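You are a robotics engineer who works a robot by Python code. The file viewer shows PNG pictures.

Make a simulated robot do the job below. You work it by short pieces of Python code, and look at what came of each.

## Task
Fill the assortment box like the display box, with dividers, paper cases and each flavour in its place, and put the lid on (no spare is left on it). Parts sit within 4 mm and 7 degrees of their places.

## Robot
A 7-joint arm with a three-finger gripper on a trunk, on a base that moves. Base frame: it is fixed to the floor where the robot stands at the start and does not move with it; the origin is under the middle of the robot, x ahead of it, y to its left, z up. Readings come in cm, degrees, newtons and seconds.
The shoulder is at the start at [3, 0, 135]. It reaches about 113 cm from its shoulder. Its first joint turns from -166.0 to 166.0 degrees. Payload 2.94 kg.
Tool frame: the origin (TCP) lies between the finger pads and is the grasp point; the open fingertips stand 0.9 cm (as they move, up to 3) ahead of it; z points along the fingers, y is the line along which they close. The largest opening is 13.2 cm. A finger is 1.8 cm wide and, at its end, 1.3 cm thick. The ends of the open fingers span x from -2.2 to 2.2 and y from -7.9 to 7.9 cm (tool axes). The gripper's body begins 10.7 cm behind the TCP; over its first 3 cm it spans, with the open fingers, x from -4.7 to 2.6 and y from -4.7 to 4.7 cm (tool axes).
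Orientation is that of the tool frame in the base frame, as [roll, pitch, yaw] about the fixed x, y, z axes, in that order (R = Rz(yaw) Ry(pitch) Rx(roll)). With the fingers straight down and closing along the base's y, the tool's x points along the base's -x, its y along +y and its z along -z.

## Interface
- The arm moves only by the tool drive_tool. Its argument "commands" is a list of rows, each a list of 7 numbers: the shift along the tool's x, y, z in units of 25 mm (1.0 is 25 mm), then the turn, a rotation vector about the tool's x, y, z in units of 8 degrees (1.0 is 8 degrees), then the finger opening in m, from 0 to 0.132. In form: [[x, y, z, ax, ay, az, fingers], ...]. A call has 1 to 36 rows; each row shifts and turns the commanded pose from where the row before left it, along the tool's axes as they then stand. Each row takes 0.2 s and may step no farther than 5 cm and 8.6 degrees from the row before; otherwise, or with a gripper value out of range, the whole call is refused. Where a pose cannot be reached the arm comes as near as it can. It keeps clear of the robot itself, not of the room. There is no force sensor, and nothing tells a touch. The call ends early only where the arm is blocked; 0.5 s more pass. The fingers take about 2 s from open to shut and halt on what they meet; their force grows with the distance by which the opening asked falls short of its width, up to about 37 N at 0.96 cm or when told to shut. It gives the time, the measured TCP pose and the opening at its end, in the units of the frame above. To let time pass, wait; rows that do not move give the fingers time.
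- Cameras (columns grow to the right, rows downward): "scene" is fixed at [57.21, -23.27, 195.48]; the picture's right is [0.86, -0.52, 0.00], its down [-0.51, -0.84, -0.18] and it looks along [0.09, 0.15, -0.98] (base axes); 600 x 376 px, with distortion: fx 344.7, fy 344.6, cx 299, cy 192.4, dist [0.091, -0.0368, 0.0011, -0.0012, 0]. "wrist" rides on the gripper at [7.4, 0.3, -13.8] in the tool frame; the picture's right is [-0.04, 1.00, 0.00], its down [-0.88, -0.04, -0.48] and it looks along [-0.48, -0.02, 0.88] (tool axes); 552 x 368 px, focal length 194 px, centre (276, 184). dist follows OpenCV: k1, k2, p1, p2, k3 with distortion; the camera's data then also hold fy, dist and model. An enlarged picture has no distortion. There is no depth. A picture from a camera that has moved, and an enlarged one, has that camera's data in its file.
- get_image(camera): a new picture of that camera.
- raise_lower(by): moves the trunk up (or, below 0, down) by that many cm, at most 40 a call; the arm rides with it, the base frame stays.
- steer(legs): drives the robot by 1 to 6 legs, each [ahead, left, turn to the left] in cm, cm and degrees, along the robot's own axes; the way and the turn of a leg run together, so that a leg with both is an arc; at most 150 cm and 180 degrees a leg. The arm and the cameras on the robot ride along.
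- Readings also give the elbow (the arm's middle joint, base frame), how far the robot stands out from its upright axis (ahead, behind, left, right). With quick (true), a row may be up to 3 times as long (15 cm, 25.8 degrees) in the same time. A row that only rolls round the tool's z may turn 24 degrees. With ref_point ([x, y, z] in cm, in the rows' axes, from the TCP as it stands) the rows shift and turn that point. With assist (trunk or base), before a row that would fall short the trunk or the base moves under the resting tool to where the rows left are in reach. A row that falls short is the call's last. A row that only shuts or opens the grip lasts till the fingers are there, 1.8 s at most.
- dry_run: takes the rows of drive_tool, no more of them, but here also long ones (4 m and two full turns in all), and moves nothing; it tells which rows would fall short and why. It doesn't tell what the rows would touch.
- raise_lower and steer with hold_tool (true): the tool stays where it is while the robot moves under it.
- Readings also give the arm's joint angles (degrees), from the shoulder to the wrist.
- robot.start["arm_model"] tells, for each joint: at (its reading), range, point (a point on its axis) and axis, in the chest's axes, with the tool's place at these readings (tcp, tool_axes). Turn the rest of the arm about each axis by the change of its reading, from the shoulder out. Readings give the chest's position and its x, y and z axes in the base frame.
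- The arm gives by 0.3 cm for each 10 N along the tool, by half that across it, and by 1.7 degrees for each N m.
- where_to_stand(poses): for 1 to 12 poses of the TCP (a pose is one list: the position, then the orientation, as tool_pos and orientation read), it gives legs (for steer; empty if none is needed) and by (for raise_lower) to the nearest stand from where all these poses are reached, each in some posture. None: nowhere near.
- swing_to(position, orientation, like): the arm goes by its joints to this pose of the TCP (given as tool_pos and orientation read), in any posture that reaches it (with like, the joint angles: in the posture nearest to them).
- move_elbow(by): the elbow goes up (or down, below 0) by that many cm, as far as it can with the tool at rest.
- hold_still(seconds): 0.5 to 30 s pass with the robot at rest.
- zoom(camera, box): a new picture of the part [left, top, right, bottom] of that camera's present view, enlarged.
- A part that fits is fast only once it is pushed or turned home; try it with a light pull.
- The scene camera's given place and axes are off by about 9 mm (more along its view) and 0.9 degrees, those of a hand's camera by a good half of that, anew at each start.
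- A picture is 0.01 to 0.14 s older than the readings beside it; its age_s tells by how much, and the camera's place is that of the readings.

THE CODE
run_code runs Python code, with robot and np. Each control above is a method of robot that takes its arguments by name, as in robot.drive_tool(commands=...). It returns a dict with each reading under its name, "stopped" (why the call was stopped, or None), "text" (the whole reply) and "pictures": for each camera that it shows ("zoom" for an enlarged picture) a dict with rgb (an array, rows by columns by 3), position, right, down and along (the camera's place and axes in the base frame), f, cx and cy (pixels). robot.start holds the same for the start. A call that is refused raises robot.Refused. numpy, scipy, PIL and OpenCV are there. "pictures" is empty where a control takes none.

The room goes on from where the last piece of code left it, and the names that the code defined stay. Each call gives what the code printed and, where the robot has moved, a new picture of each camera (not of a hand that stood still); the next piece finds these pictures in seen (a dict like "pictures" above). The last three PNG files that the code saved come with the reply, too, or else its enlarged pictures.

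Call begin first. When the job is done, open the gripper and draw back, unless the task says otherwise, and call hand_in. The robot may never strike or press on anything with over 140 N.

Request:
begin()

```text
The code runs in /workdir/runs/start0.
t: 0.0
tool_pos: [40.87, -34.25, 115.41]
orientation: [179.9, 0.0, -179.9]
grip_width: 13.2
joint angles: [42.3, 8.1, 32.3, 99.5, 0.1, 39.9, -42.4]
elbow: [18.16, -13.79, 171.69]
trunk travel left (down, up): [-41.4, 12.6]
robot x, y, heading: [0.01, -0.28, -0.3]
stands out: [47.5, 27.0, 27.0, 43.1]
chest position: [0.48, -0.1, 134.92]
chest axes: [[1.0, 0.0, -0.0033], [0.0, 1.0, 0.0016], [0.0033, -0.0016, 1.0]]
at 0 s; pictures: scene, wrist
```

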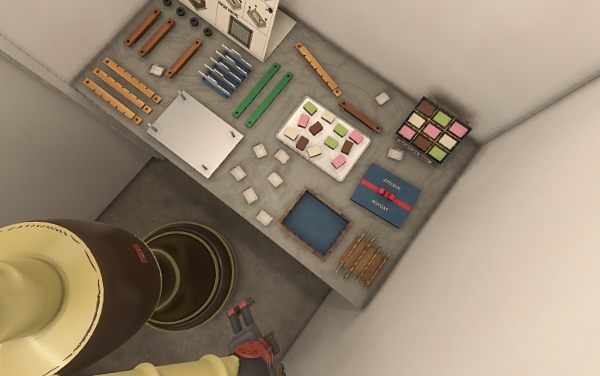

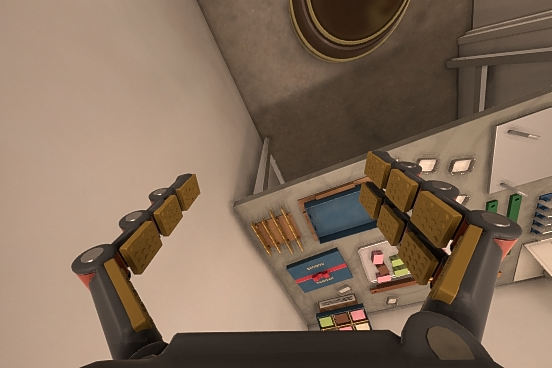

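```python
print(robot.start.keys())
for k,v in robot.start.items():
    if k not in('pictures',): print(k, v)
for c,p in robot.start['pictures'].items():
    print(c,{k:v for k,v in p.items() if k!='rgb'})
from PIL import Image
def save(p,name): Image.fromarray(p['rgb']).save(name)
a=robot.zoom(camera='scene',box=[380,85,490,175]); save(a['pictures']['zoom'],'a.png')
print({k:v for k,v in a['pictures']['zoom'].items() if k!='rgb'}, a['pictures']['zoom']['rgb'].shape)
b=robot.zoom(camera='scene',box=[265,170,425,300]); save(b['pictures']['zoom'],'b.png')
c=robot.zoom(camera='scene',box=[215,70,410,235]); save(c['pictures']['zoom'],'c.png')
```

```text
dict_keys(['stopped', 'text', 't', 'tool_pos', 'orientation', 'grip_width', 'joint angles', 'elbow', 'trunk travel left (down, up)', 'robot x, y, heading', 'stands out', 'chest position', 'chest axes', 'pictures', 'arm_model'])
stopped None
text t: 0.0
tool_pos: [40.87, -34.25, 115.41]
orientation: [179.9, 0.0, -179.9]
grip_width: 13.2
joint angles: [42.3, 8.1, 32.3, 99.5, 0.1, 39.9, -42.4]
elbow: [18.16, -13.79, 171.69]
trunk travel left (down, up): [-41.4, 12.6]
robot x, y, heading: [0.01, -0.28, -0.3]
stands out: [47.5, 27.0, 27.0, 43.1]
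chest position: [0.48, -0.1, 134.92]
chest axes: [[1.0, 0.0, -0.0033], [0.0, 1.0, 0.0016], [0.0033, -0.0016, 1.0]]
t 0.0
tool_pos [40.87, -34.25, 115.41]
orientation [179.9, 0.0, -179.9]
grip_width 13.2
joint angles [42.3, 8.1, 32.3, 99.5, 0.1, 39.9, -42.4]
elbow [18.16, -13.79, 171.69]
trunk travel left (down, up) [-41.4, 12.6]
robot x, y, heading [0.01, -0.28, -0.3]
stands out [47.5, 27.0, 27.0, 43.1]
chest position [0.48, -0.1, 134.92]
chest axes [[1.0, 0.0, -0.0033], [0.0, 1.0, 0.0016], [0.0033, -0.0016, 1.0]]
arm_model {'at': [42.32, 8.14, 32.32, 99.55, 0.09, 39.87, -42.39], 'range': [[-164.0, 164.0], [-84.0, 118.0], [-26.0, 95.0], [2.0, 147.0], [-164.0, 164.0], [-115.0, 115.0], [-172.0, 172.0]], 'point': [[2.61, 0.18, -17.68], [2.55, 0.21, 0.12], [4.82, -1.89, 22.26], [17.85, -13.76, 36.64], [26.5, -21.63, 29.23], [39.91, -33.81, 7.78], [39.95, -33.83, 0.78]], 'axis': [[0.0033, -0.0016, -1.0], [0.6732, 0.7394, 0.0011], [0.6732, 0.7394, 0.0011], [0.6732, 0.7394, 0.0011], [0.4777, -0.4338, -0.764], [0.6741, 0.7386, 0.0021], [0.0056, -0.0022, -1.0]], 'slides': [False, False, False, False, False, False, False], 'tcp': [40.06, -33.87, -19.02], 'tool_axes': [[-1.0, -0.0001, -0.0056], [-0.0001, 1.0, -0.0022], [0.0056, -0.0022, -1.0]]}
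scene {'position': array([ 57.21, -23.27, 195.48]), 'right': array([ 0.8562, -0.5167,  0.    ]), 'down': array([-0.5086, -0.8427, -0.1765]), 'along': array([ 0.0912,  0.1511, -0.9843]), 'f': 344.7, 'cx': 299.0, 'cy': 192.4, 'fy': 344.6, 'dist': array([ 0.091 , -0.0368,  0.0011, -0.0012,  0.    ]), 'model': 'radial', 'age_s': 0.047}
wrist {'position': array([ 33.28, -33.91, 129.26]), 'right': array([ 4.350e-02,  9.991e-01, -9.000e-04]), 'down': array([ 0.8792, -0.0378,  0.4749]), 'along': array([ 0.4745, -0.0215, -0.88  ]), 'f': 194.3, 'cx': 276.0, 'cy': 184.0, 'age_s': 0.05}
{'position': array([ 57.21, -23.27, 195.48]), 'right': array([ 0.8562, -0.5167,  0.    ]), 'down': array([-0.5086, -0.8427, -0.1765]), 'along': array([ 0.0912,  0.1511, -0.9843]), 'f': 1455.7, 'cx': -264.1, 'cy': 448.7, 'age_s': 0.047} (377, 600, 3)
at 0 s; pictures: a.png, b.png, c.png
```

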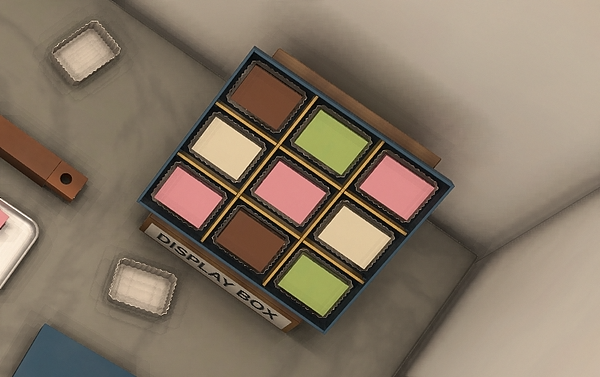

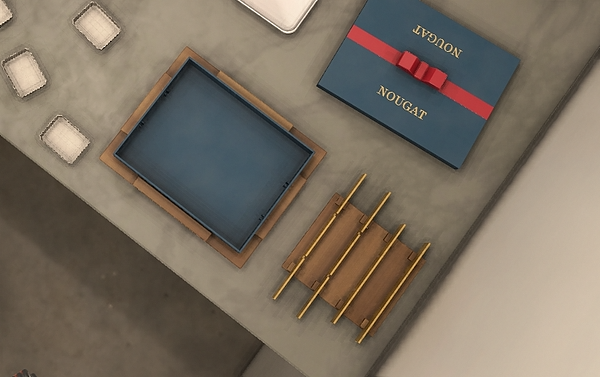

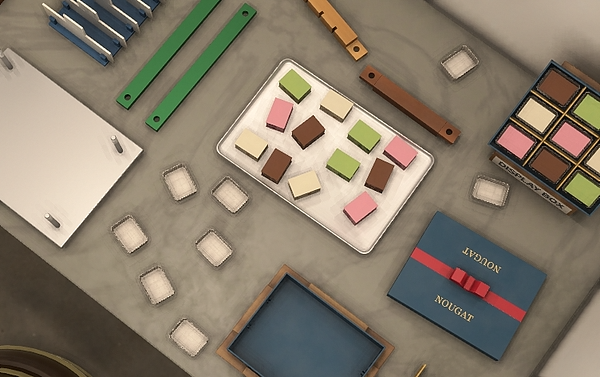

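```python
a=robot.zoom(camera='scene',box=[70,0,310,150]); save(a['pictures']['zoom'],'a.png')
b=robot.zoom(camera='scene',box=[320,225,420,290]); save(b['pictures']['zoom'],'b.png')
c=robot.zoom(camera='scene',box=[265,185,365,265]); save(c['pictures']['zoom'],'c.png')
```

```text
at 0 s; pictures: a.png, b.png, c.png
```

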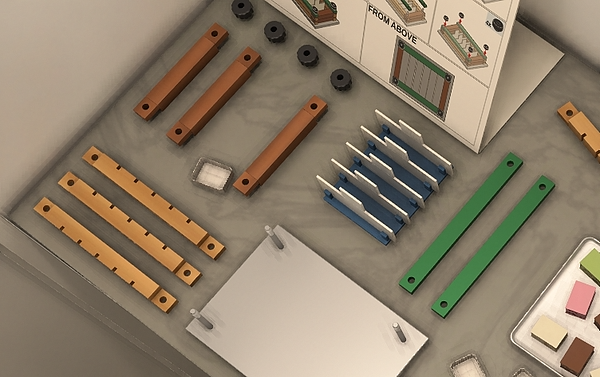

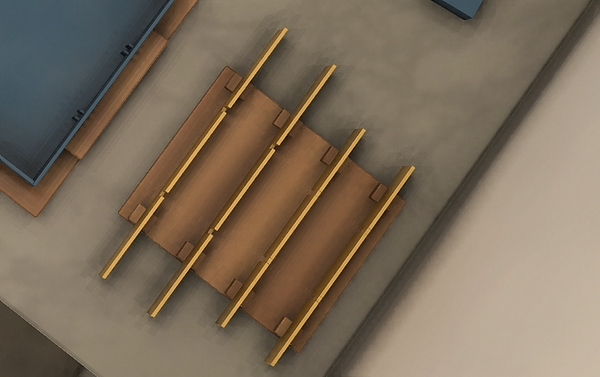

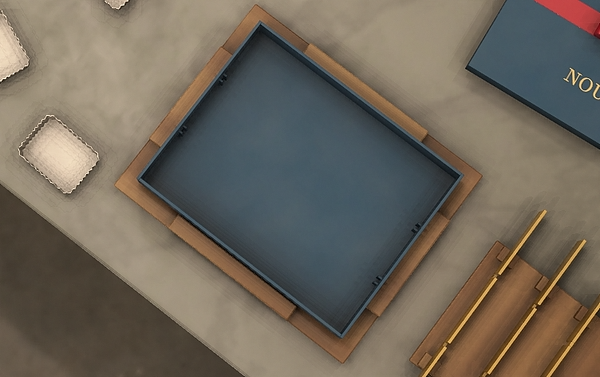

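```python
import time, cv2, pickle
from scipy.spatial.transform import Rotation as Rot
from PIL import Image, ImageDraw
np.set_printoptions(precision=3, suppress=True, linewidth=160)
def ray(p,uv):
    u,v=uv
    if 'dist' in p and p.get('dist') is not None:
        K=np.array([[p['f'],0,p['cx']],[0,p.get('fy',p['f']),p['cy']],[0,0,1]])
        x,y=cv2.undistortPoints(np.array([[[u,v]]],float),K,np.array(p['dist']))[0,0]
    else:
        x,y=(u-p['cx'])/p['f'],(v-p['cy'])/p['f']
    d=np.array(p['along'])+x*np.array(p['right'])+y*np.array(p['down'])
    return np.array(p['position'],float),d/np.linalg.norm(d)
def onz(p,uv,z):
    o,d=ray(p,uv); return o+d*(z-o[2])/d[2]
def proj(p,X):
    X=np.atleast_2d(X)-np.array(p['position'])
    c=np.stack([X@p['right'],X@p['down'],X@p['along']],1)
    if 'dist' in p and p.get('dist') is not None:
        K=np.array([[p['f'],0,p['cx']],[0,p.get('fy',p['f']),p['cy']],[0,0,1]])
        return cv2.projectPoints(c,np.zeros(3),np.zeros(3),K,np.array(p['dist']))[0][:,0]
    return np.stack([p['cx']+p['f']*c[:,0]/c[:,2],p['cy']+p['f']*c[:,1]/c[:,2]],1)
def tri(obs):
    A=np.zeros((3,3));b=np.zeros(3);rs=[ray(p,uv) for p,uv in obs]
    for o,d in rs:
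        M=np.eye(3)-np.outer(d,d);A+=M;b+=M@o
    X=np.linalg.solve(A,b)
    return X,[round(float(np.linalg.norm(np.cross(X-o,d))),3) for o,d in rs]
S0=robot.start['pictures']['scene'];W0=robot.start['pictures']['wrist']
print(tri([(S0,(363,310)),(W0,(234,204))]))
print(tri([(S0,(385,194)),(W0,(320,274))]))
print(tri([(S0,(264,217)),(W0,(428,165))]))
for n,uv in dict(fr=(363,310),fl=(70,84),mid=(155,157),br=(481,142),box=(314,222),rack=(364,260),lid=(385,194),tray=(324,138),disp=(433,130),c1=(382,98),c2=(395,154),c3=(157,70),c4=(264,217),c5=(238,173)).items():
    print(n,onz(S0,uv,86))
```

```text
(array([ 65.687, -48.128,  80.798]), [0.137, 0.137])
(array([ 90.585, -21.518,  86.742]), [0.351, 0.351])
(array([51.566, -6.914, 94.077]), [2.97, 2.97])
fr [ 65.289 -47.132  86.   ]
fl [21.664 63.515 86.   ]
mid [33.514 27.577 86.   ]
br [126.504 -22.724  86.   ]
box [ 66.498 -17.101  86.   ]
rack [ 73.61  -35.086  86.   ]
lid [ 90.72  -21.165  86.   ]
tray [83.916  4.94  86.   ]
disp [115.887 -11.372  86.   ]
c1 [107.886   6.72   86.   ]
c2 [100.838 -11.755  86.   ]
c3 [48.129 54.052 86.   ]
c4 [53.718 -7.519 86.   ]
c5 [53.702  9.26  86.   ]
at 0 s; pictures: none, as the robot has not moved
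```

```python
ST=dict(robot.start)
def upd(r):
    global ST
    ST=r
    if r.get('stopped'): print('STOPPED:',r['stopped'])
    return r
def Rof(o): return Rot.from_euler('xyz',o,degrees=True)
def cur(): return np.array(ST['tool_pos'],float),Rof(ST['orientation'])
def down(yaw,tilt=0,side=0):
    # tilt about tool y, side about tool x
    return Rof([180,0,yaw])*Rot.from_euler('y',tilt,degrees=True)*Rot.from_euler('x',side,degrees=True)
def eul(R): return [float(x) for x in R.as_euler('xyz',degrees=True)]
GRIP=0.132
def mkrows(p0,R0,p1,R1,g,step=2.5,rstep=6,nmin=1):
    p0=np.array(p0,float);p1=np.array(p1,float)
    rv=(R0.inv()*R1).as_rotvec()
    n=int(max(nmin,np.ceil(np.linalg.norm(p1-p0)/step),np.ceil(np.degrees(np.linalg.norm(rv))/rstep)))
    rows=[];R=R0
    for i in range(n):
        d=R.inv().apply((p1-p0)/n)/2.5
        rows.append([float(x) for x in d]+[float(x) for x in np.degrees(rv/n)/8]+[float(g)])
        R=R*Rot.from_rotvec(rv/n)
    return rows
def show(r=None):
    r=r or ST
    print('t',r['t'],'pos',r['tool_pos'],'ori',r['orientation'],'grip',r['grip_width'],'q',r['joint angles'],'elbow',r['elbow'],'trunk',r['trunk travel left (down, up)'])
TY=21.5
def T(u,v,z):
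    c,s=np.cos(np.radians(TY)),np.sin(np.radians(TY)); return np.array([c*u-s*v,s*u+c*v,z])
def UV(X):
    c,s=np.cos(np.radians(TY)),np.sin(np.radians(TY)); X=np.array(X,float); return np.stack([c*X[...,0]+s*X[...,1],-s*X[...,0]+c*X[...,1],X[...,2]],-1)
P=[list(map(float,T(u,v,z)))+eul(down(180+TY+dy)) for u,v,z,dy in [(55.6,-40,84,0),(55.6,-40,84,90),(55.6,-40,110,0),(55.6,-65,84,0),(77,-53,84,0),(77,-53,105,0),(88,-26,84,0),(104,-34,84,0),(104,-34,100,0),(90,-48,84,0)]]
print(robot.where_to_stand(poses=P)['text'])
print(robot.where_to_stand(poses=P+[list(map(float,T(65,33,84)))+eul(down(180+TY))])['text'])
p,R=cur()
r=robot.dry_run(commands=mkrows(p,R,T(56,-42,112),down(180+TY),0.132));print(r['text'])
```

```text
legs: [[37.5, -7.5, 0.0]]
by: 0.0
legs: [[37.5, -7.5, 0.0], [0.0, 0.0, 15.0]]
by: 0.0
every row is in reach
at 0 s; pictures: scene, wrist
```

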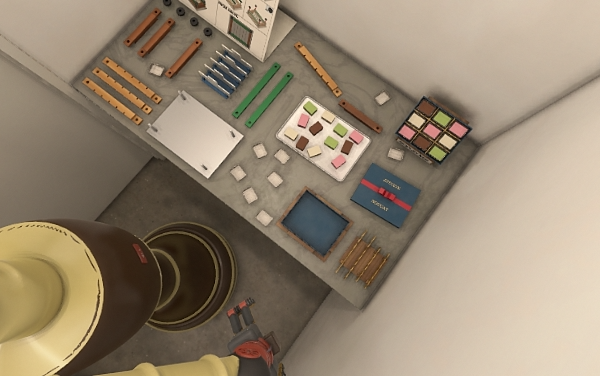

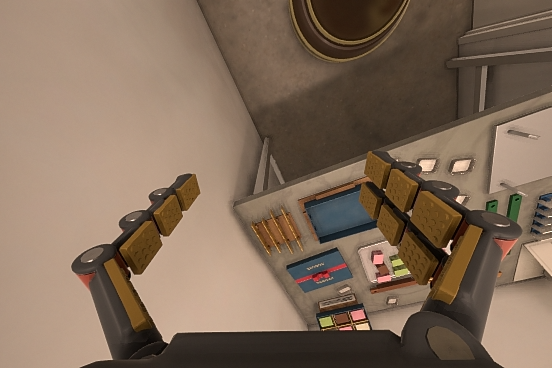

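```python
def send(rows,**kw):
    r=None
    for i in range(0,len(rows),36):
        r=upd(robot.drive_tool(commands=rows[i:i+36],**kw))
        if r.get('stopped'): break
    return r
def goto(p1,R1=None,g=None,step=2.5,rstep=6,nmin=1,v=True,**kw):
    global GRIP
    p,R=cur()
    if R1 is None:R1=R
    if g is not None: GRIP=g
    r=send(mkrows(p,R,p1,R1,GRIP,step,rstep,nmin),**kw)
    p,R=cur()
    e=p-np.array(p1); er=np.degrees((R*R1.inv()).as_rotvec())
    if v: print('at',UV(p),'err',e,'rot err',er,'grip',ST['grip_width'])
    return r
r=goto(T(56,-42,108),down(180+TY));print(r['text']); print(r['pictures'].keys())
```

```text
at [ 55.932 -41.937 108.04 ] err [-0.086  0.033  0.04 ] rot err [-0.223  0.02  -0.2  ] grip 13.2
t: 3.9
tool_pos: [67.41, -18.52, 108.04]
orientation: [-179.8, -0.1, -158.7]
grip_width: 13.2
joint angles: [16.0, 33.5, 26.9, 73.8, -0.3, 45.5, -37.1]
elbow: [35.27, -9.11, 161.08]
joints allow a turn about the tool's z of: [210.0, -130.0]
trunk travel left (down, up): [-41.4, 12.6]
robot x, y, heading: [0.01, -0.28, -0.3]
stands out: [73.6, 27.0, 27.2, 27.0]
chest position: [0.86, -0.06, 134.91]
chest axes: [[1.0, 0.0, -0.0058], [0.0, 1.0, 0.0005], [0.0058, -0.0005, 1.0]]
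dict_keys([])
at 4 s; pictures: scene, wrist
```

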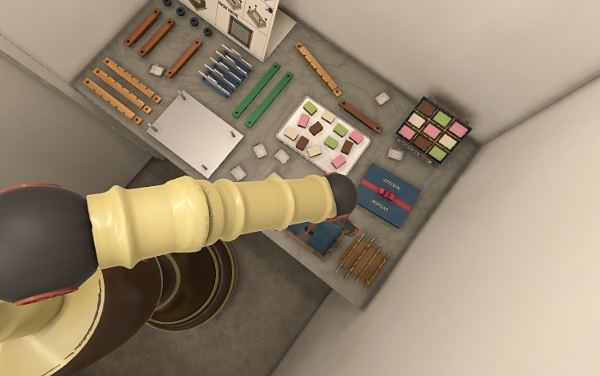

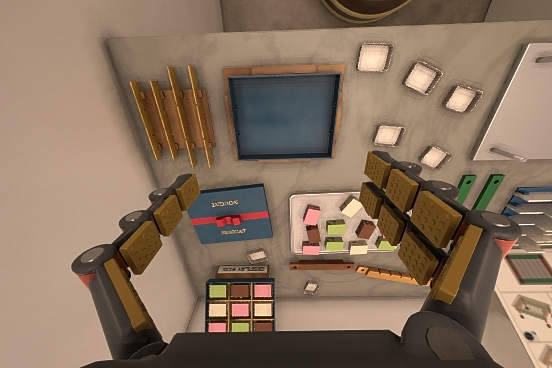

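```python
def zm(box,cam='wrist',name=None):
    p=robot.zoom(camera=cam,box=[float(b) for b in box])['pictures']['zoom']
    if name: save(p,name)
    return p
a=zm([115,55,235,175],name='a.png');print(a['rgb'].shape,a['f'],a['cx'],a['cy'])
b=zm([205,55,365,170],name='b.png')
c=zm([175,240,325,340],name='c.png')
```

```text
(368, 552, 3) 595.7 585.7 395.6
at 4 s; pictures: a.png, b.png, c.png
```

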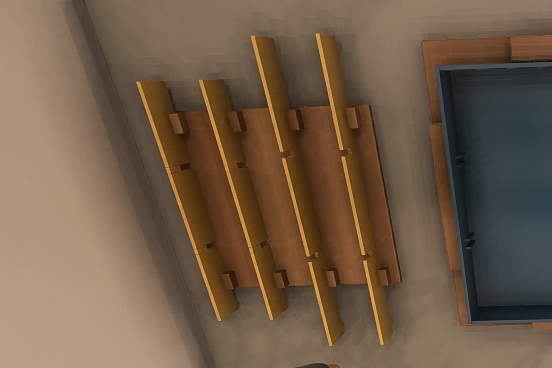

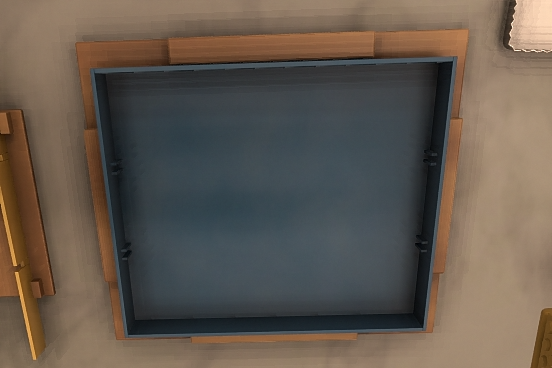

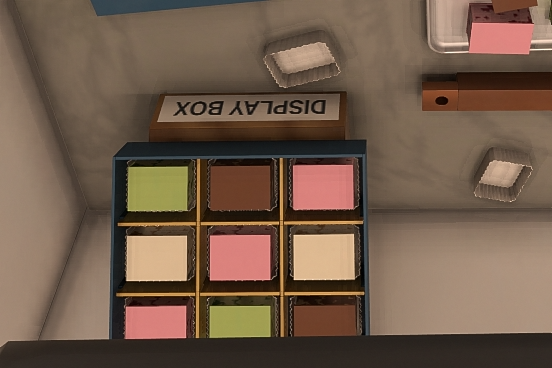

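```python
def hires(k=3,cam='wrist',box=None):
    W,H=(552,368) if cam=='wrist' else (600,376)
    base=robot.get_image(camera=cam)['pictures'][cam]
    if box is None: box=[0,0,W,H]
    w,h=W/k,H/k
    nx=int(np.ceil((box[2]-box[0])/w-1e-6));ny=int(np.ceil((box[3]-box[1])/h-1e-6))
    x0=min(box[0],W-nx*w);y0=min(box[1],H-ny*h)
    tiles=[]
    for j in range(ny):
        for i in range(nx):
            tiles.append(zm([x0+i*w,y0+j*h,x0+(i+1)*w,y0+(j+1)*h],cam))
    t0=tiles[0]
    out=dict(t0); th,tw=t0['rgb'].shape[:2]
    img=np.zeros((th*ny,tw*nx,3),np.uint8); errs=[]
    for n,t in enumerate(tiles):
        j,i=divmod(n,nx)
        img[j*th:(j+1)*th,i*tw:(i+1)*tw]=t['rgb']
        errs.append((t['cx']+i*tw-t0['cx'],t['cy']+j*th-t0['cy'],t['f']-t0['f']))
    out['rgb']=img; out['tile_err']=float(np.abs(errs).max()); out['tool']=(list(ST['tool_pos']),list(ST['orientation']))
    return out
t=time.time();h=hires(3);print(time.time()-t,h['tile_err'],h['f'],h['cx'],h['cy'],h['rgb'].shape)
save(h,'a.png')
V=[h]
```

```text
4.551196575164795 0.40000000000009095 582.6 827.8 551.9 (1104, 1656, 3)
at 4 s; pictures: a.png
```

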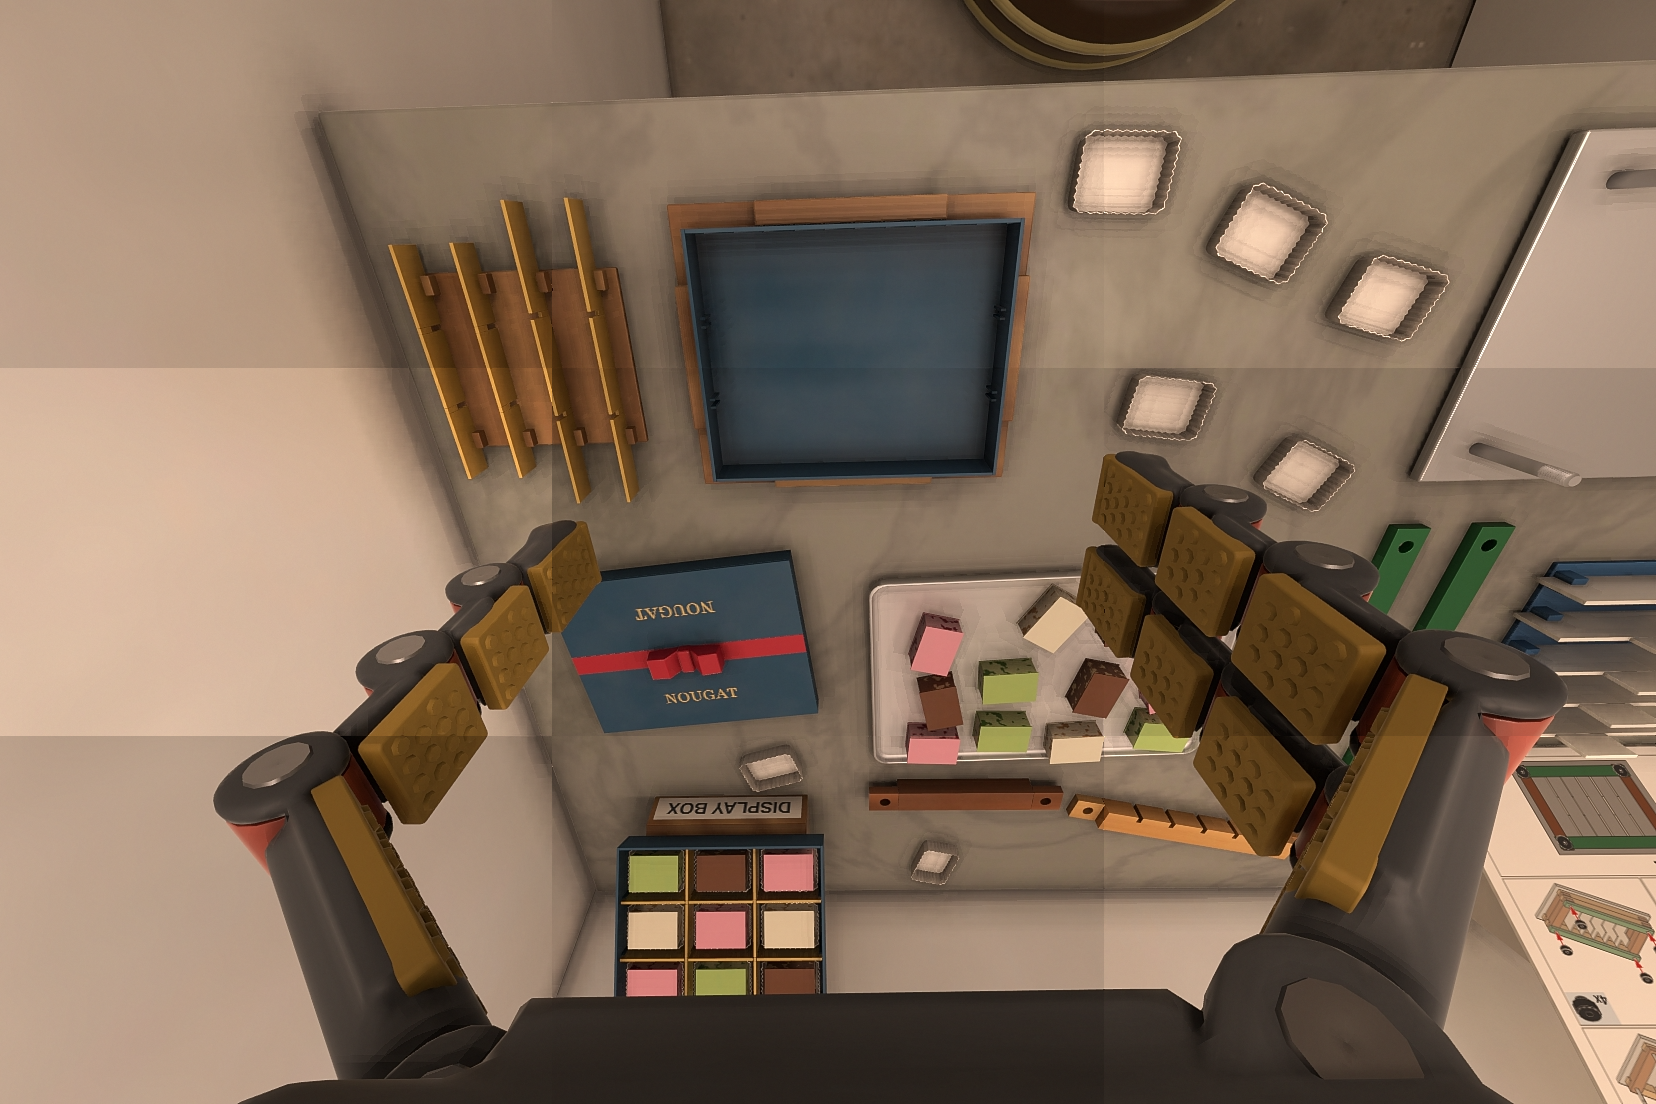

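```python
def hires(k=3,cam='wrist',box=None):
    W,H=(552,368)
    if box is None: box=[0,0,W,H]
    w,h=W/k,H/k
    nx=int(np.ceil((box[2]-box[0])/w-1e-6));ny=int(np.ceil((box[3]-box[1])/h-1e-6))
    x0=max(0,min(box[0],W-nx*w));y0=max(0,min(box[1],H-ny*h))
    F=194.3*k; CX=(276-x0)*k; CY=(184-y0)*k
    img=np.zeros((H*ny,W*nx,3),np.uint8)
    for j in range(ny):
        for i in range(nx):
            t=zm([x0+i*w,y0+j*h,x0+(i+1)*w,y0+(j+1)*h],cam)
            s=F/t['f']
            # edge-convention coords: u_out = CX + s*(u_t-cx_t)
            M=np.array([[s,0,CX-s*t['cx']+0.5*s-0.5-i*W],[0,s,CY-s*t['cy']+0.5*s-0.5-j*H]])
            img[j*H:(j+1)*H,i*W:(i+1)*W]=cv2.warpAffine(t['rgb'],M,(W,H),flags=cv2.INTER_LINEAR,borderMode=cv2.BORDER_REPLICATE)
    out=dict(t); out.update(rgb=img,f=F,cx=CX-0.5,cy=CY-0.5,tool=(list(ST['tool_pos']),list(ST['orientation'])),grip=ST['grip_width'],k=k,x0=x0,y0=y0)
    return out
V=[hires(3)]
A=180+TY
for (u,v,z,dy,ti,si) in [(58,-42,99,0,0,0),(60,-42,99,45,0,0),(58,-38,100,90,0,0),(66,-28,101,45,0,0),(66,-28,101,0,0,0),(62,-36,100,-45,0,0),(58,-40,101,-90,0,0)]:
    p,R=cur()
    rows=mkrows(p,R,T(u,v,z),down(A+dy,ti,si),0.132)
    d=robot.dry_run(commands=rows)
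    if 'every row is in reach' not in d['text']: print(d['text']); continue
    goto(T(u,v,z),down(A+dy,ti,si)); robot.hold_still(seconds=0.5)
    V.append(hires(3)); print(ST['joint angles'])
save(V[1],'a.png');save(V[3],'b.png');save(V[-1],'c.png')
```

```text
at [ 57.894 -41.893  98.87 ] err [-0.137  0.06  -0.13 ] rot err [0.186 0.074 0.3  ] grip 13.2
[15.2, 43.1, 28.0, 67.9, 0.4, 40.8, -37.3]
at [ 60.129 -42.032  99.28 ] err [0.132 0.017 0.28 ] rot err [-0.12  -0.275 -0.2  ] grip 13.2
[14.1, 44.9, 26.7, 65.3, 0.0, 42.5, -80.4]
at [ 58.026 -37.958 100.09 ] err [0.009 0.049 0.09 ] rot err [-0.037  0.093  0.2  ] grip 13.2
[12.3, 38.9, 29.8, 72.0, 0.0, 39.1, -124.2]
at [ 65.907 -27.993 100.87 ] err [-0.09  -0.027 -0.13 ] rot err [-0.235  0.212 -0.1  ] grip 13.2
[1.6, 41.2, 27.9, 68.7, -0.3, 42.1, -67.7]
at [ 66.065 -28.163 100.95 ] err [ 0.12  -0.127 -0.05 ] rot err [ 0.243  0.203 -0.2  ] grip 13.2
[1.8, 41.2, 27.8, 68.5, 0.3, 42.3, -23.3]
at [ 62.007 -35.818 100.24 ] err [-0.06   0.172  0.24 ] rot err [-0.119 -0.275  0.2  ] grip 13.2
[9.0, 41.6, 28.2, 68.5, 0.1, 41.1, 14.3]
at [ 57.98  -40.175 100.81 ] err [ 0.046 -0.17  -0.19 ] rot err [ 0.316  0.017 -0.1  ] grip 13.2
[14.0, 39.8, 28.8, 70.2, 0.6, 41.0, 54.3]
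at 22 s; pictures: scene, wrist, a.png, b.png, c.png
```

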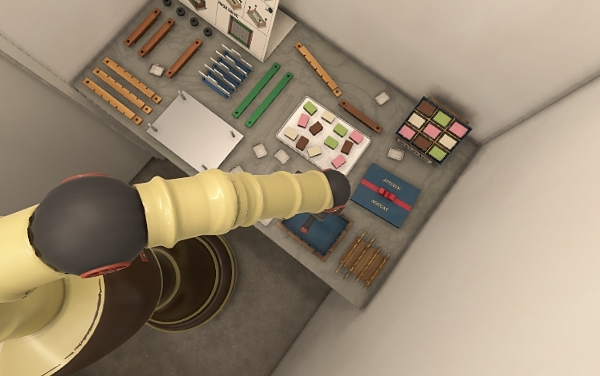

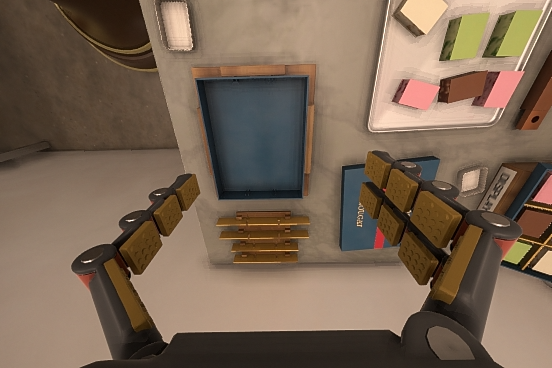

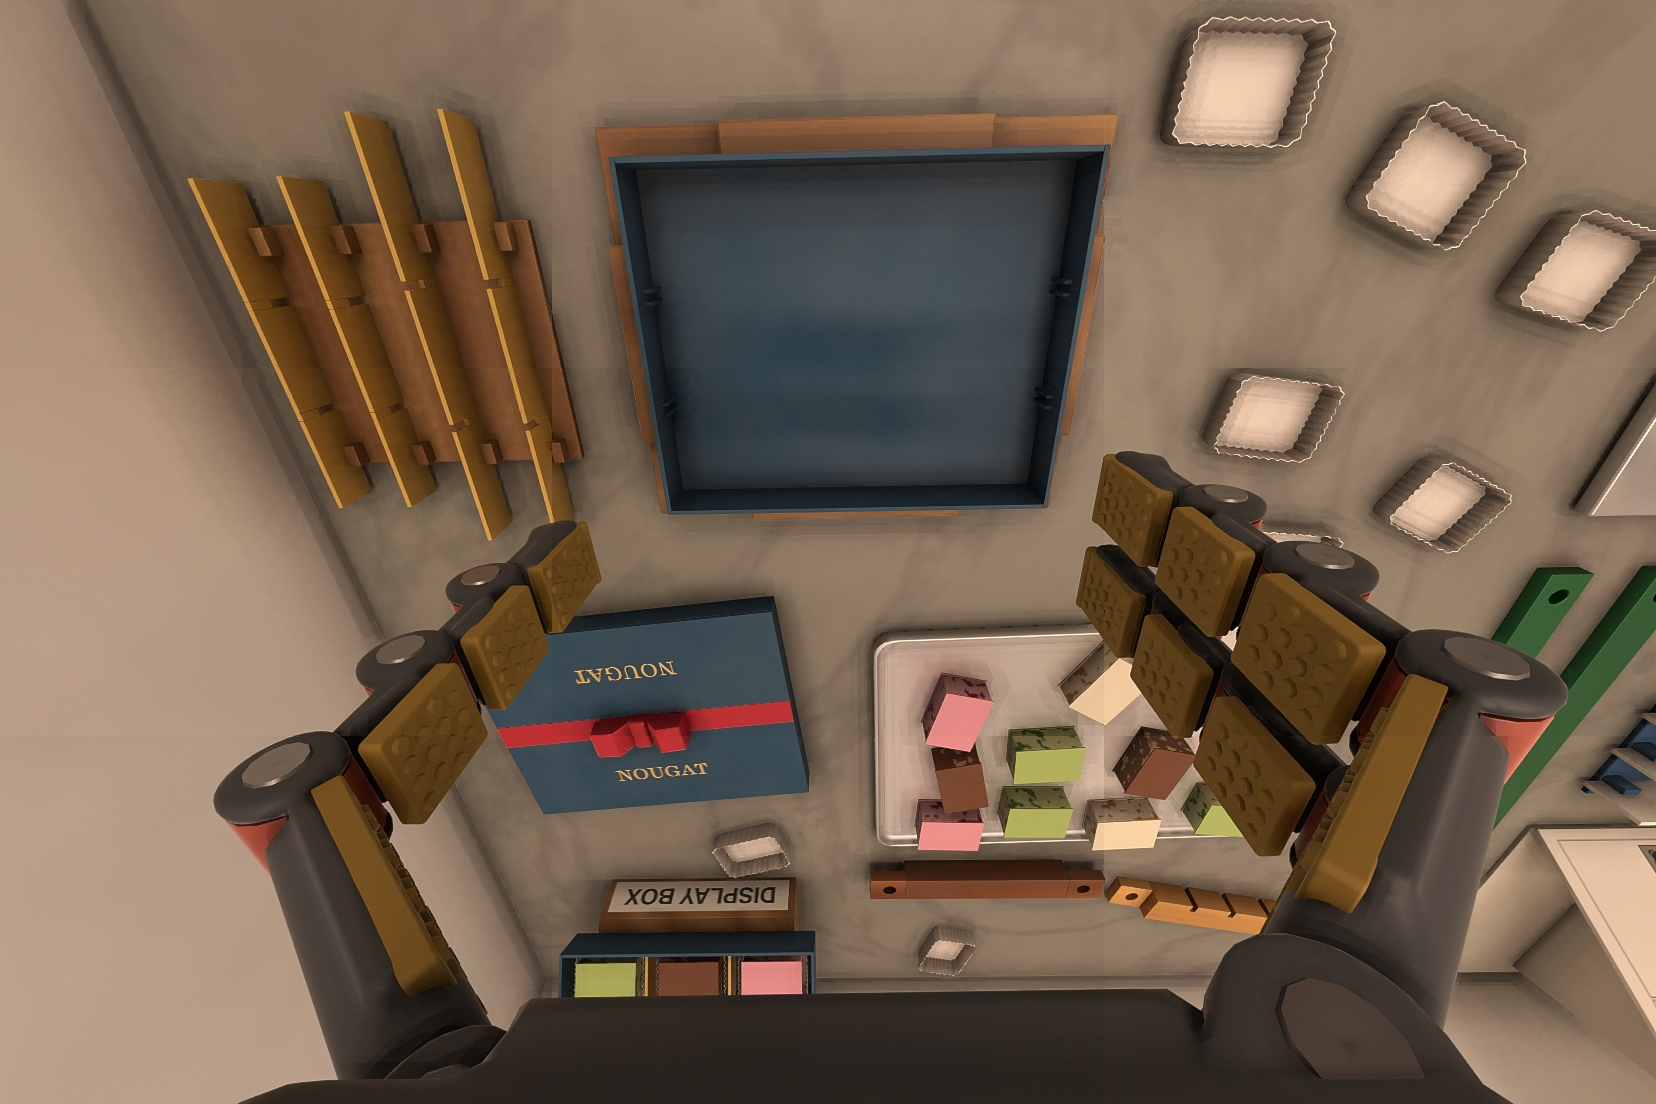

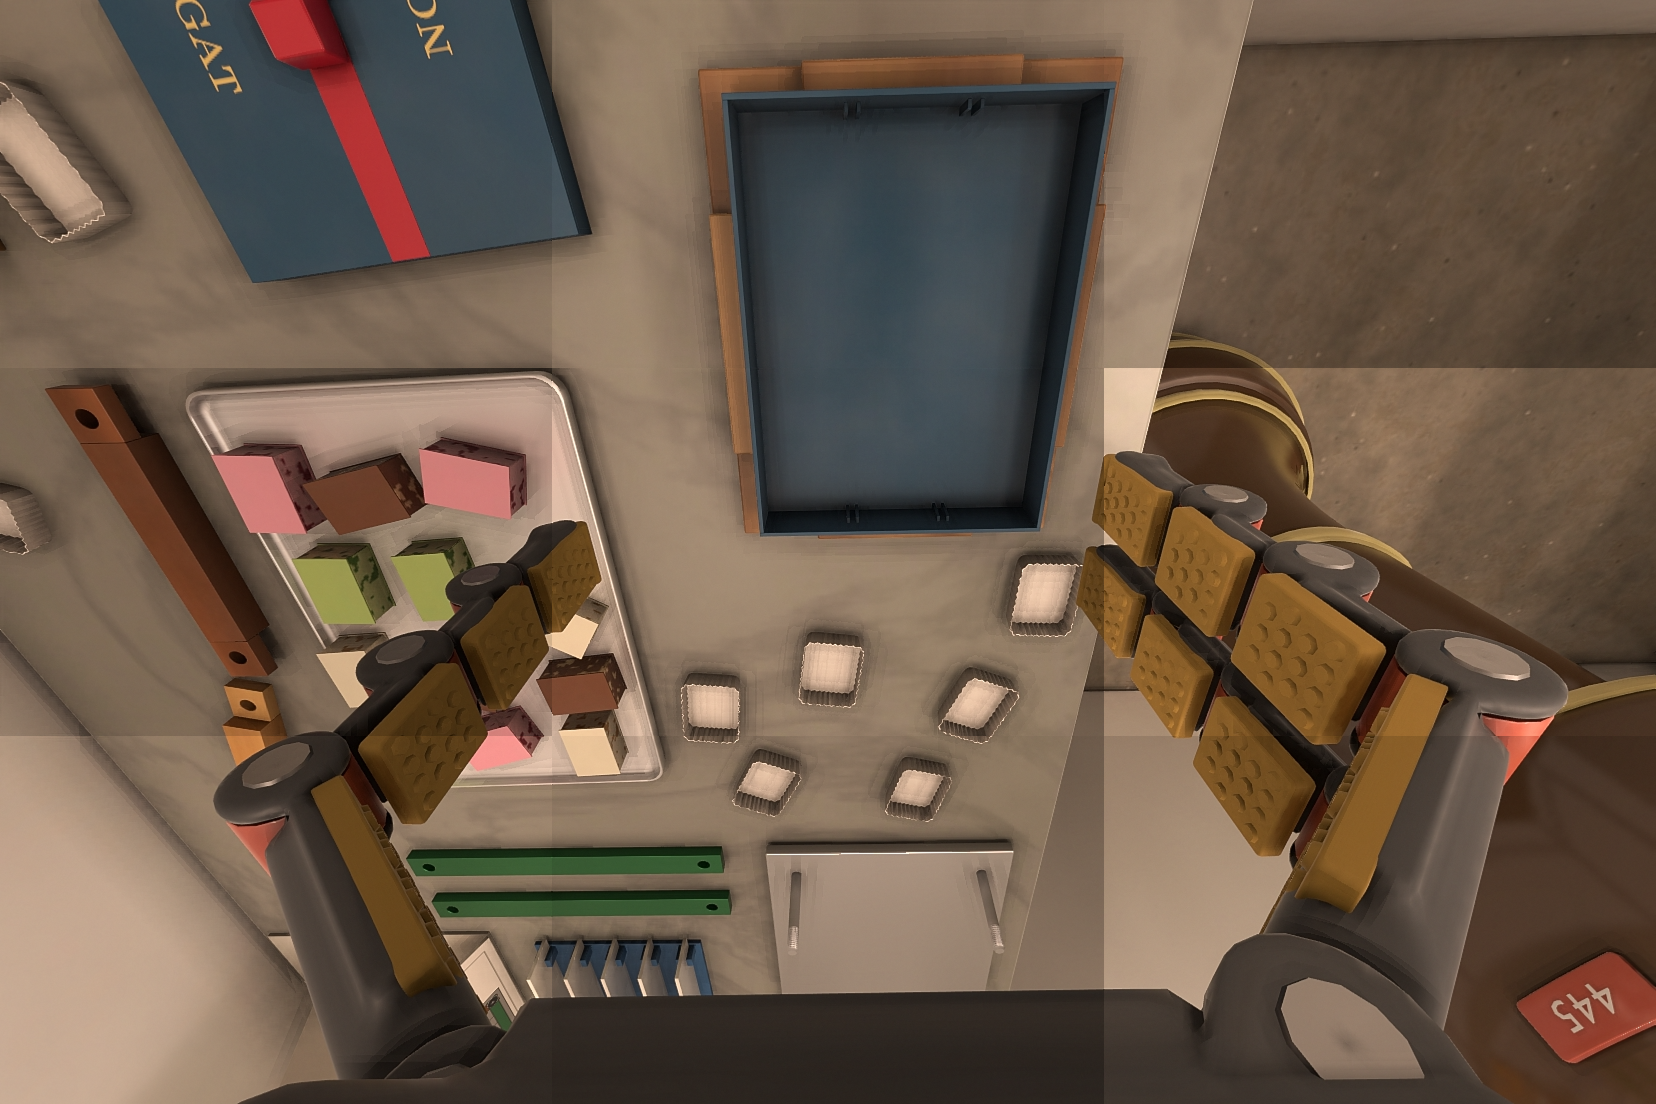

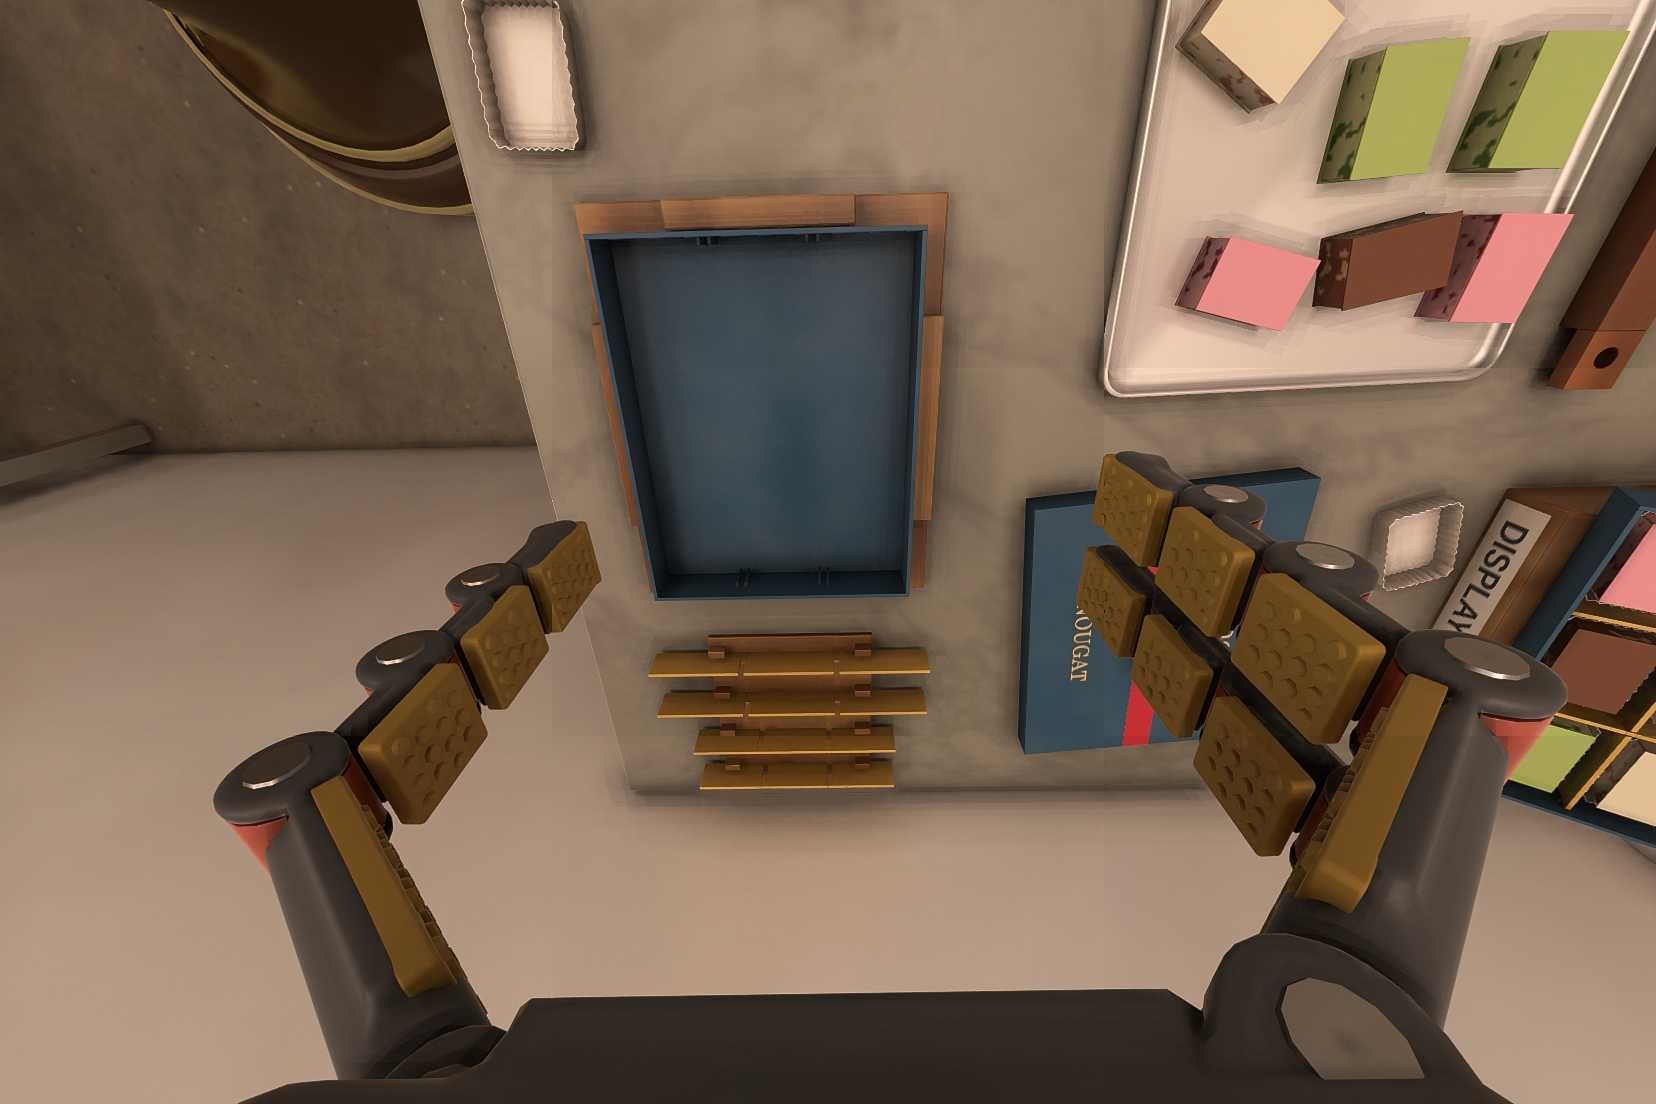

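```python
goto(T(60,-38,103),down(A))
for i in range(4):
    r=send([[0,0,0,0,0,0,0.132]]*2); print(r['tool_pos'],r['orientation'])
for i in range(2):
    r=upd(robot.hold_still(seconds=0.5)); print('hold',r['tool_pos'],r['orientation'])
for i in range(4):
    r=send([[0,0.04,0,0,0,0,0.132]]); print(UV(r['tool_pos']),r['orientation'])
for i in range(4):
    r=send([[0,-0.04,0,0,0,0,0.132]]); print(UV(r['tool_pos']),r['orientation'])
for i in range(3):
    r=send([[0,1,0,0,0,0,0.132]]*2); print(UV(r['tool_pos']),r['orientation'])
    r=send([[0,-1,0,0,0,0,0.132]]*2); print(UV(r['tool_pos']),r['orientation'])
```

```text
at [ 60.004 -37.931 103.12 ] err [-0.022  0.066  0.12 ] rot err [-0.13   0.056  0.2  ] grip 13.2
[69.72, -13.35, 103.13] [-180.0, -0.1, -158.4]
[69.72, -13.35, 103.14] [-180.0, -0.2, -158.4]
[69.71, -13.35, 103.14] [-180.0, -0.2, -158.4]
[69.71, -13.35, 103.14] [-180.0, -0.2, -158.4]
hold [69.71, -13.35, 103.13] [-180.0, -0.2, -158.4]
hold [69.72, -13.35, 103.14] [-180.0, -0.2, -158.4]
[ 60.036 -37.739 103.17 ] [-179.9, -0.2, -158.4]
[ 60.03  -37.726 103.17 ] [-179.9, -0.2, -158.4]
[ 59.994 -37.819 103.   ] [-180.0, -0.2, -158.4]
[ 60.252 -37.599 102.95 ] [-179.9, -0.2, -158.4]
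[ 60.138 -37.726 103.05 ] [-180.0, -0.2, -158.4]
[ 60.107 -37.832 103.05 ] [-180.0, -0.2, -158.4]
[ 60.15  -37.913 103.15 ] [-180.0, -0.2, -158.4]
[ 59.93  -38.063 103.12 ] [-180.0, -0.2, -158.4]
[ 60.067 -33.076 102.91 ] [-179.9, -0.2, -158.4]
[ 59.956 -37.998 103.04 ] [-180.0, -0.1, -158.4]
[ 60.01  -32.839 103.13 ] [-179.9, -0.2, -158.4]
[ 60.152 -37.935 103.11 ] [-180.0, -0.2, -158.4]
[ 59.936 -32.863 103.37 ] [-179.9, -0.2, -158.4]
[ 59.943 -37.756 103.26 ] [-180.0, -0.2, -158.4]
at 40 s; pictures: scene, wrist
```

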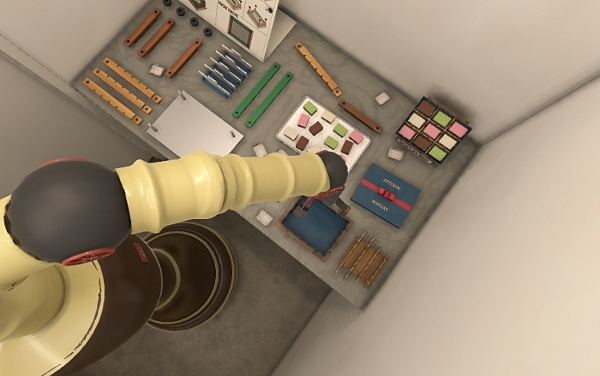

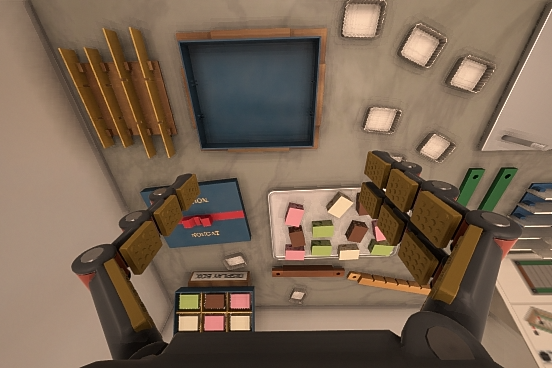

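```python
def gray(p): return cv2.cvtColor(p['rgb'],cv2.COLOR_RGB2GRAY).astype(np.float32)
box=[170,15,350,135]
ref=zm(box);g0=gray(ref)
win=cv2.createHanningWindow(g0.shape[::-1],cv2.CV_32F)
for i in range(10):
    d=[[0,1,0],[1,0,0],[0,0,-1],[0,-1,0],[-1,0,0]][i%5]
    send([d+[0,0,0,0.132]]); r=send([[-x for x in d]+[0,0,0,0.132]])
    z=zm(box)
    wm=np.eye(2,3,dtype=np.float32)
    cc,wm=cv2.findTransformECC(g0,gray(z),wm,cv2.MOTION_TRANSLATION,(3,100,1e-6),None,5)
    print(d,UV(r['tool_pos']),r['orientation'],'cam',UV(z['position']),z['along'],'img shift cm',wm[:,2]/z['f']*35, r['joint angles'])
```

```text
[0, 1, 0] [ 59.962 -37.871 103.11 ] [-180.0, -0.1, -158.4] cam [ 52.635 -37.618 116.99 ] [ 0.447  0.155 -0.881] img shift cm [ 0.123 -0.167] [11.3, 38.1, 28.3, 70.4, 0.0, 43.0, -32.8]
[1, 0, 0] [ 59.976 -37.92  103.05 ] [-179.9, -0.2, -158.4] cam [ 52.665 -37.544 116.97 ] [ 0.449  0.154 -0.88 ] img shift cm [ 0.06  -0.294] [11.3, 38.1, 28.3, 70.4, -0.1, 42.9, -32.7]
[0, 0, -1] [ 59.971 -37.66  103.23 ] [-180.0, -0.2, -158.4] cam [ 52.682 -37.282 116.98 ] [ 0.447  0.154 -0.881] img shift cm [-0.119 -0.283] [11.2, 38.1, 28.3, 70.4, -0.1, 43.0, -32.6]
[0, -1, 0] [ 59.87  -37.588 103.04 ] [-179.9, -0.2, -158.4] cam [ 52.562 -37.396 116.94 ] [ 0.448  0.152 -0.881] img shift cm [-0.179 -0.045] [11.2, 38.0, 28.5, 70.5, -0.1, 42.7, -32.6]
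[-1, 0, 0] [ 59.948 -37.662 103.01 ] [-180.0, -0.1, -158.4] cam [ 52.621 -37.409 116.75 ] [ 0.448  0.155 -0.88 ] img shift cm [-0.088 -0.063] [11.2, 38.1, 28.5, 70.4, -0.1, 42.7, -32.7]
[0, 1, 0] [ 60.056 -37.661 103.12 ] [-180.0, -0.2, -158.4] cam [ 52.625 -37.346 116.92 ] [ 0.447  0.154 -0.881] img shift cm [-0.122 -0.177] [11.2, 38.0, 28.5, 70.4, 0.0, 42.9, -32.7]
[1, 0, 0] [ 60.206 -37.881 103.04 ] [-179.9, -0.2, -158.4] cam [ 52.814 -37.356 116.96 ] [ 0.448  0.151 -0.881] img shift cm [ 0.015 -0.548] [11.2, 38.2, 28.4, 70.1, -0.1, 43.0, -32.6]
[0, 0, -1] [ 60.12  -37.826 103.06 ] [-180.0, -0.2, -158.4] cam [ 52.733 -37.56  116.85 ] [ 0.449  0.152 -0.881] img shift cm [ 0.101 -0.437] [11.2, 38.3, 28.5, 70.1, -0.1, 42.9, -32.7]
[0, -1, 0] [ 59.967 -37.777 102.95 ] [-179.9, -0.1, -158.4] cam [ 52.697 -37.353 116.87 ] [ 0.449  0.154 -0.88 ] img shift cm [ 0.007 -0.26 ] [11.2, 38.1, 28.5, 70.2, -0.1, 42.8, -32.7]
[-1, 0, 0] [ 59.847 -37.837 103.1  ] [-180.0, -0.2, -158.4] cam [ 52.512 -37.549 117.03 ] [ 0.448  0.153 -0.881] img shift cm [-0.011 -0.065] [11.3, 38.0, 28.6, 70.3, -0.1, 42.9, -32.7]
at 60 s; pictures: scene, wrist, 167_zoom.png, 170_zoom.png, 173_zoom.png
```

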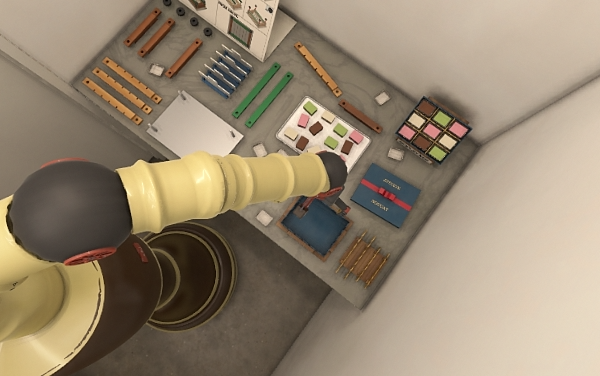

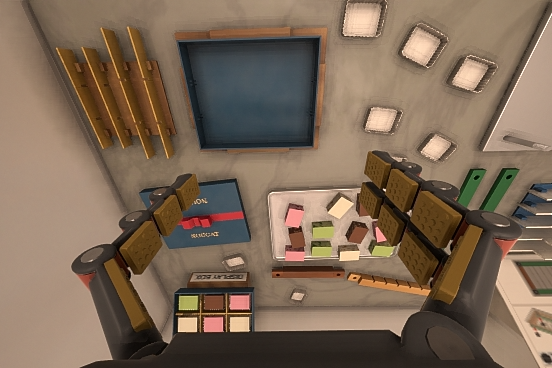

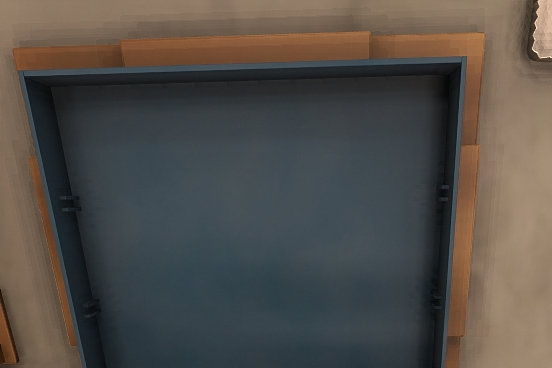

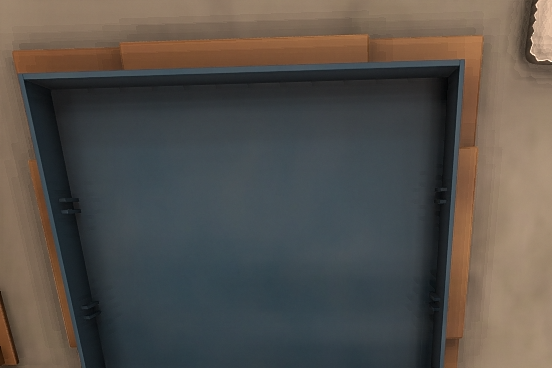

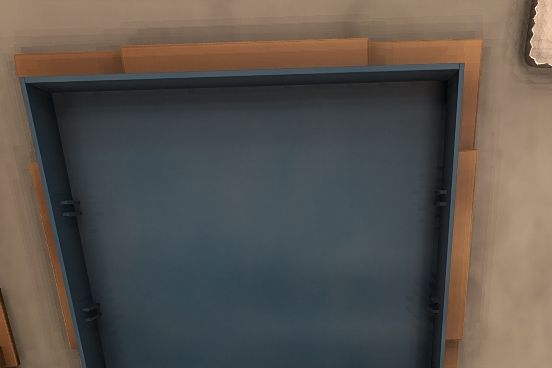

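```python
def sh():
    z=zm(box)
    wm=np.eye(2,3,dtype=np.float32)
    cc,wm=cv2.findTransformECC(g0,gray(z),wm,cv2.MOTION_TRANSLATION,(3,100,1e-6),None,5)
    return wm[:,2]/z['f']*33
print(sh())
for st in [0.002,0.01,0.03,0.06]:
    for s in [1,1,1,-1,-1,-1]:
        r=send([[0,s*st/2.5,0,0,0,0,0.132]]); print(st*s,UV(r['tool_pos']),sh())
print('z steps')
for s in [1,1,1,-1,-1,-1]:
    r=send([[0,0,s*0.2/2.5,0,0,0,0.132]]); print(s,UV(r['tool_pos']),sh())
Image.fromarray(np.zeros((8,8,3),np.uint8)).save('a.png')
```

```text
[-0.009 -0.062]
0.002 [ 59.959 -37.881 103.09 ] [ 0.018 -0.158]
0.002 [ 59.968 -37.884 103.08 ] [ 0.013 -0.173]
0.002 [ 59.959 -37.881 103.08 ] [ 0.011 -0.167]
-0.002 [ 59.959 -37.881 103.08 ] [ 0.011 -0.168]
-0.002 [ 59.959 -37.881 103.08 ] [ 0.013 -0.168]
-0.002 [ 59.959 -37.881 103.08 ] [ 0.012 -0.167]
0.01 [ 60.007 -37.868 103.11 ] [ 0.004 -0.241]
0.01 [ 59.936 -37.829 103.1  ] [ 0.046 -0.217]
0.01 [ 60.037 -37.847 103.   ] [ 0.122 -0.181]
-0.01 [ 59.966 -37.916 103.04 ] [ 0.131 -0.244]
-0.01 [ 59.968 -37.938 103.06 ] [ 0.143 -0.287]
-0.01 [ 59.957 -37.966 103.07 ] [ 0.204 -0.25 ]
0.03 [ 59.957 -37.966 103.07 ] [ 0.203 -0.251]
0.03 [ 59.949 -37.877 103.09 ] [ 0.078 -0.223]
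0.03 [ 60.102 -37.873 103.09 ] [ 0.039 -0.291]
-0.03 [ 60.105 -37.863 103.09 ] [ 0.03  -0.295]
-0.03 [ 60.057 -37.769 102.92 ] [ 0.103 -0.256]
-0.03 [ 60.164 -38.015 103.03 ] [ 0.201 -0.453]
0.06 [ 60.161 -37.778 103.06 ] [ 0.088 -0.444]
0.06 [ 59.932 -37.838 103.1  ] [ 0.018 -0.288]
0.06 [ 60.154 -37.603 103.08 ] [-0.203 -0.34 ]
-0.06 [ 60.071 -37.785 103.02 ] [ 0.061 -0.301]
-0.06 [ 60.108 -37.746 103.05 ] [ 0.013 -0.365]
-0.06 [ 60.097 -37.774 103.05 ] [ 0.032 -0.359]
z steps
1 [ 60.128 -37.861 102.89 ] [ 0.264 -0.4  ]
1 [ 60.054 -37.94  102.63 ] [ 0.181 -0.409]
1 [ 60.013 -37.934 102.5  ] [ 0.299 -0.449]
-1 [ 60.    -37.994 102.54 ] [ 0.365 -0.369]
-1 [ 60.002 -38.016 102.98 ] [ 0.338 -0.397]
-1 [ 60.002 -37.908 103.06 ] [ 0.314 -0.245]
at 73 s; pictures: scene, wrist, a.png
```

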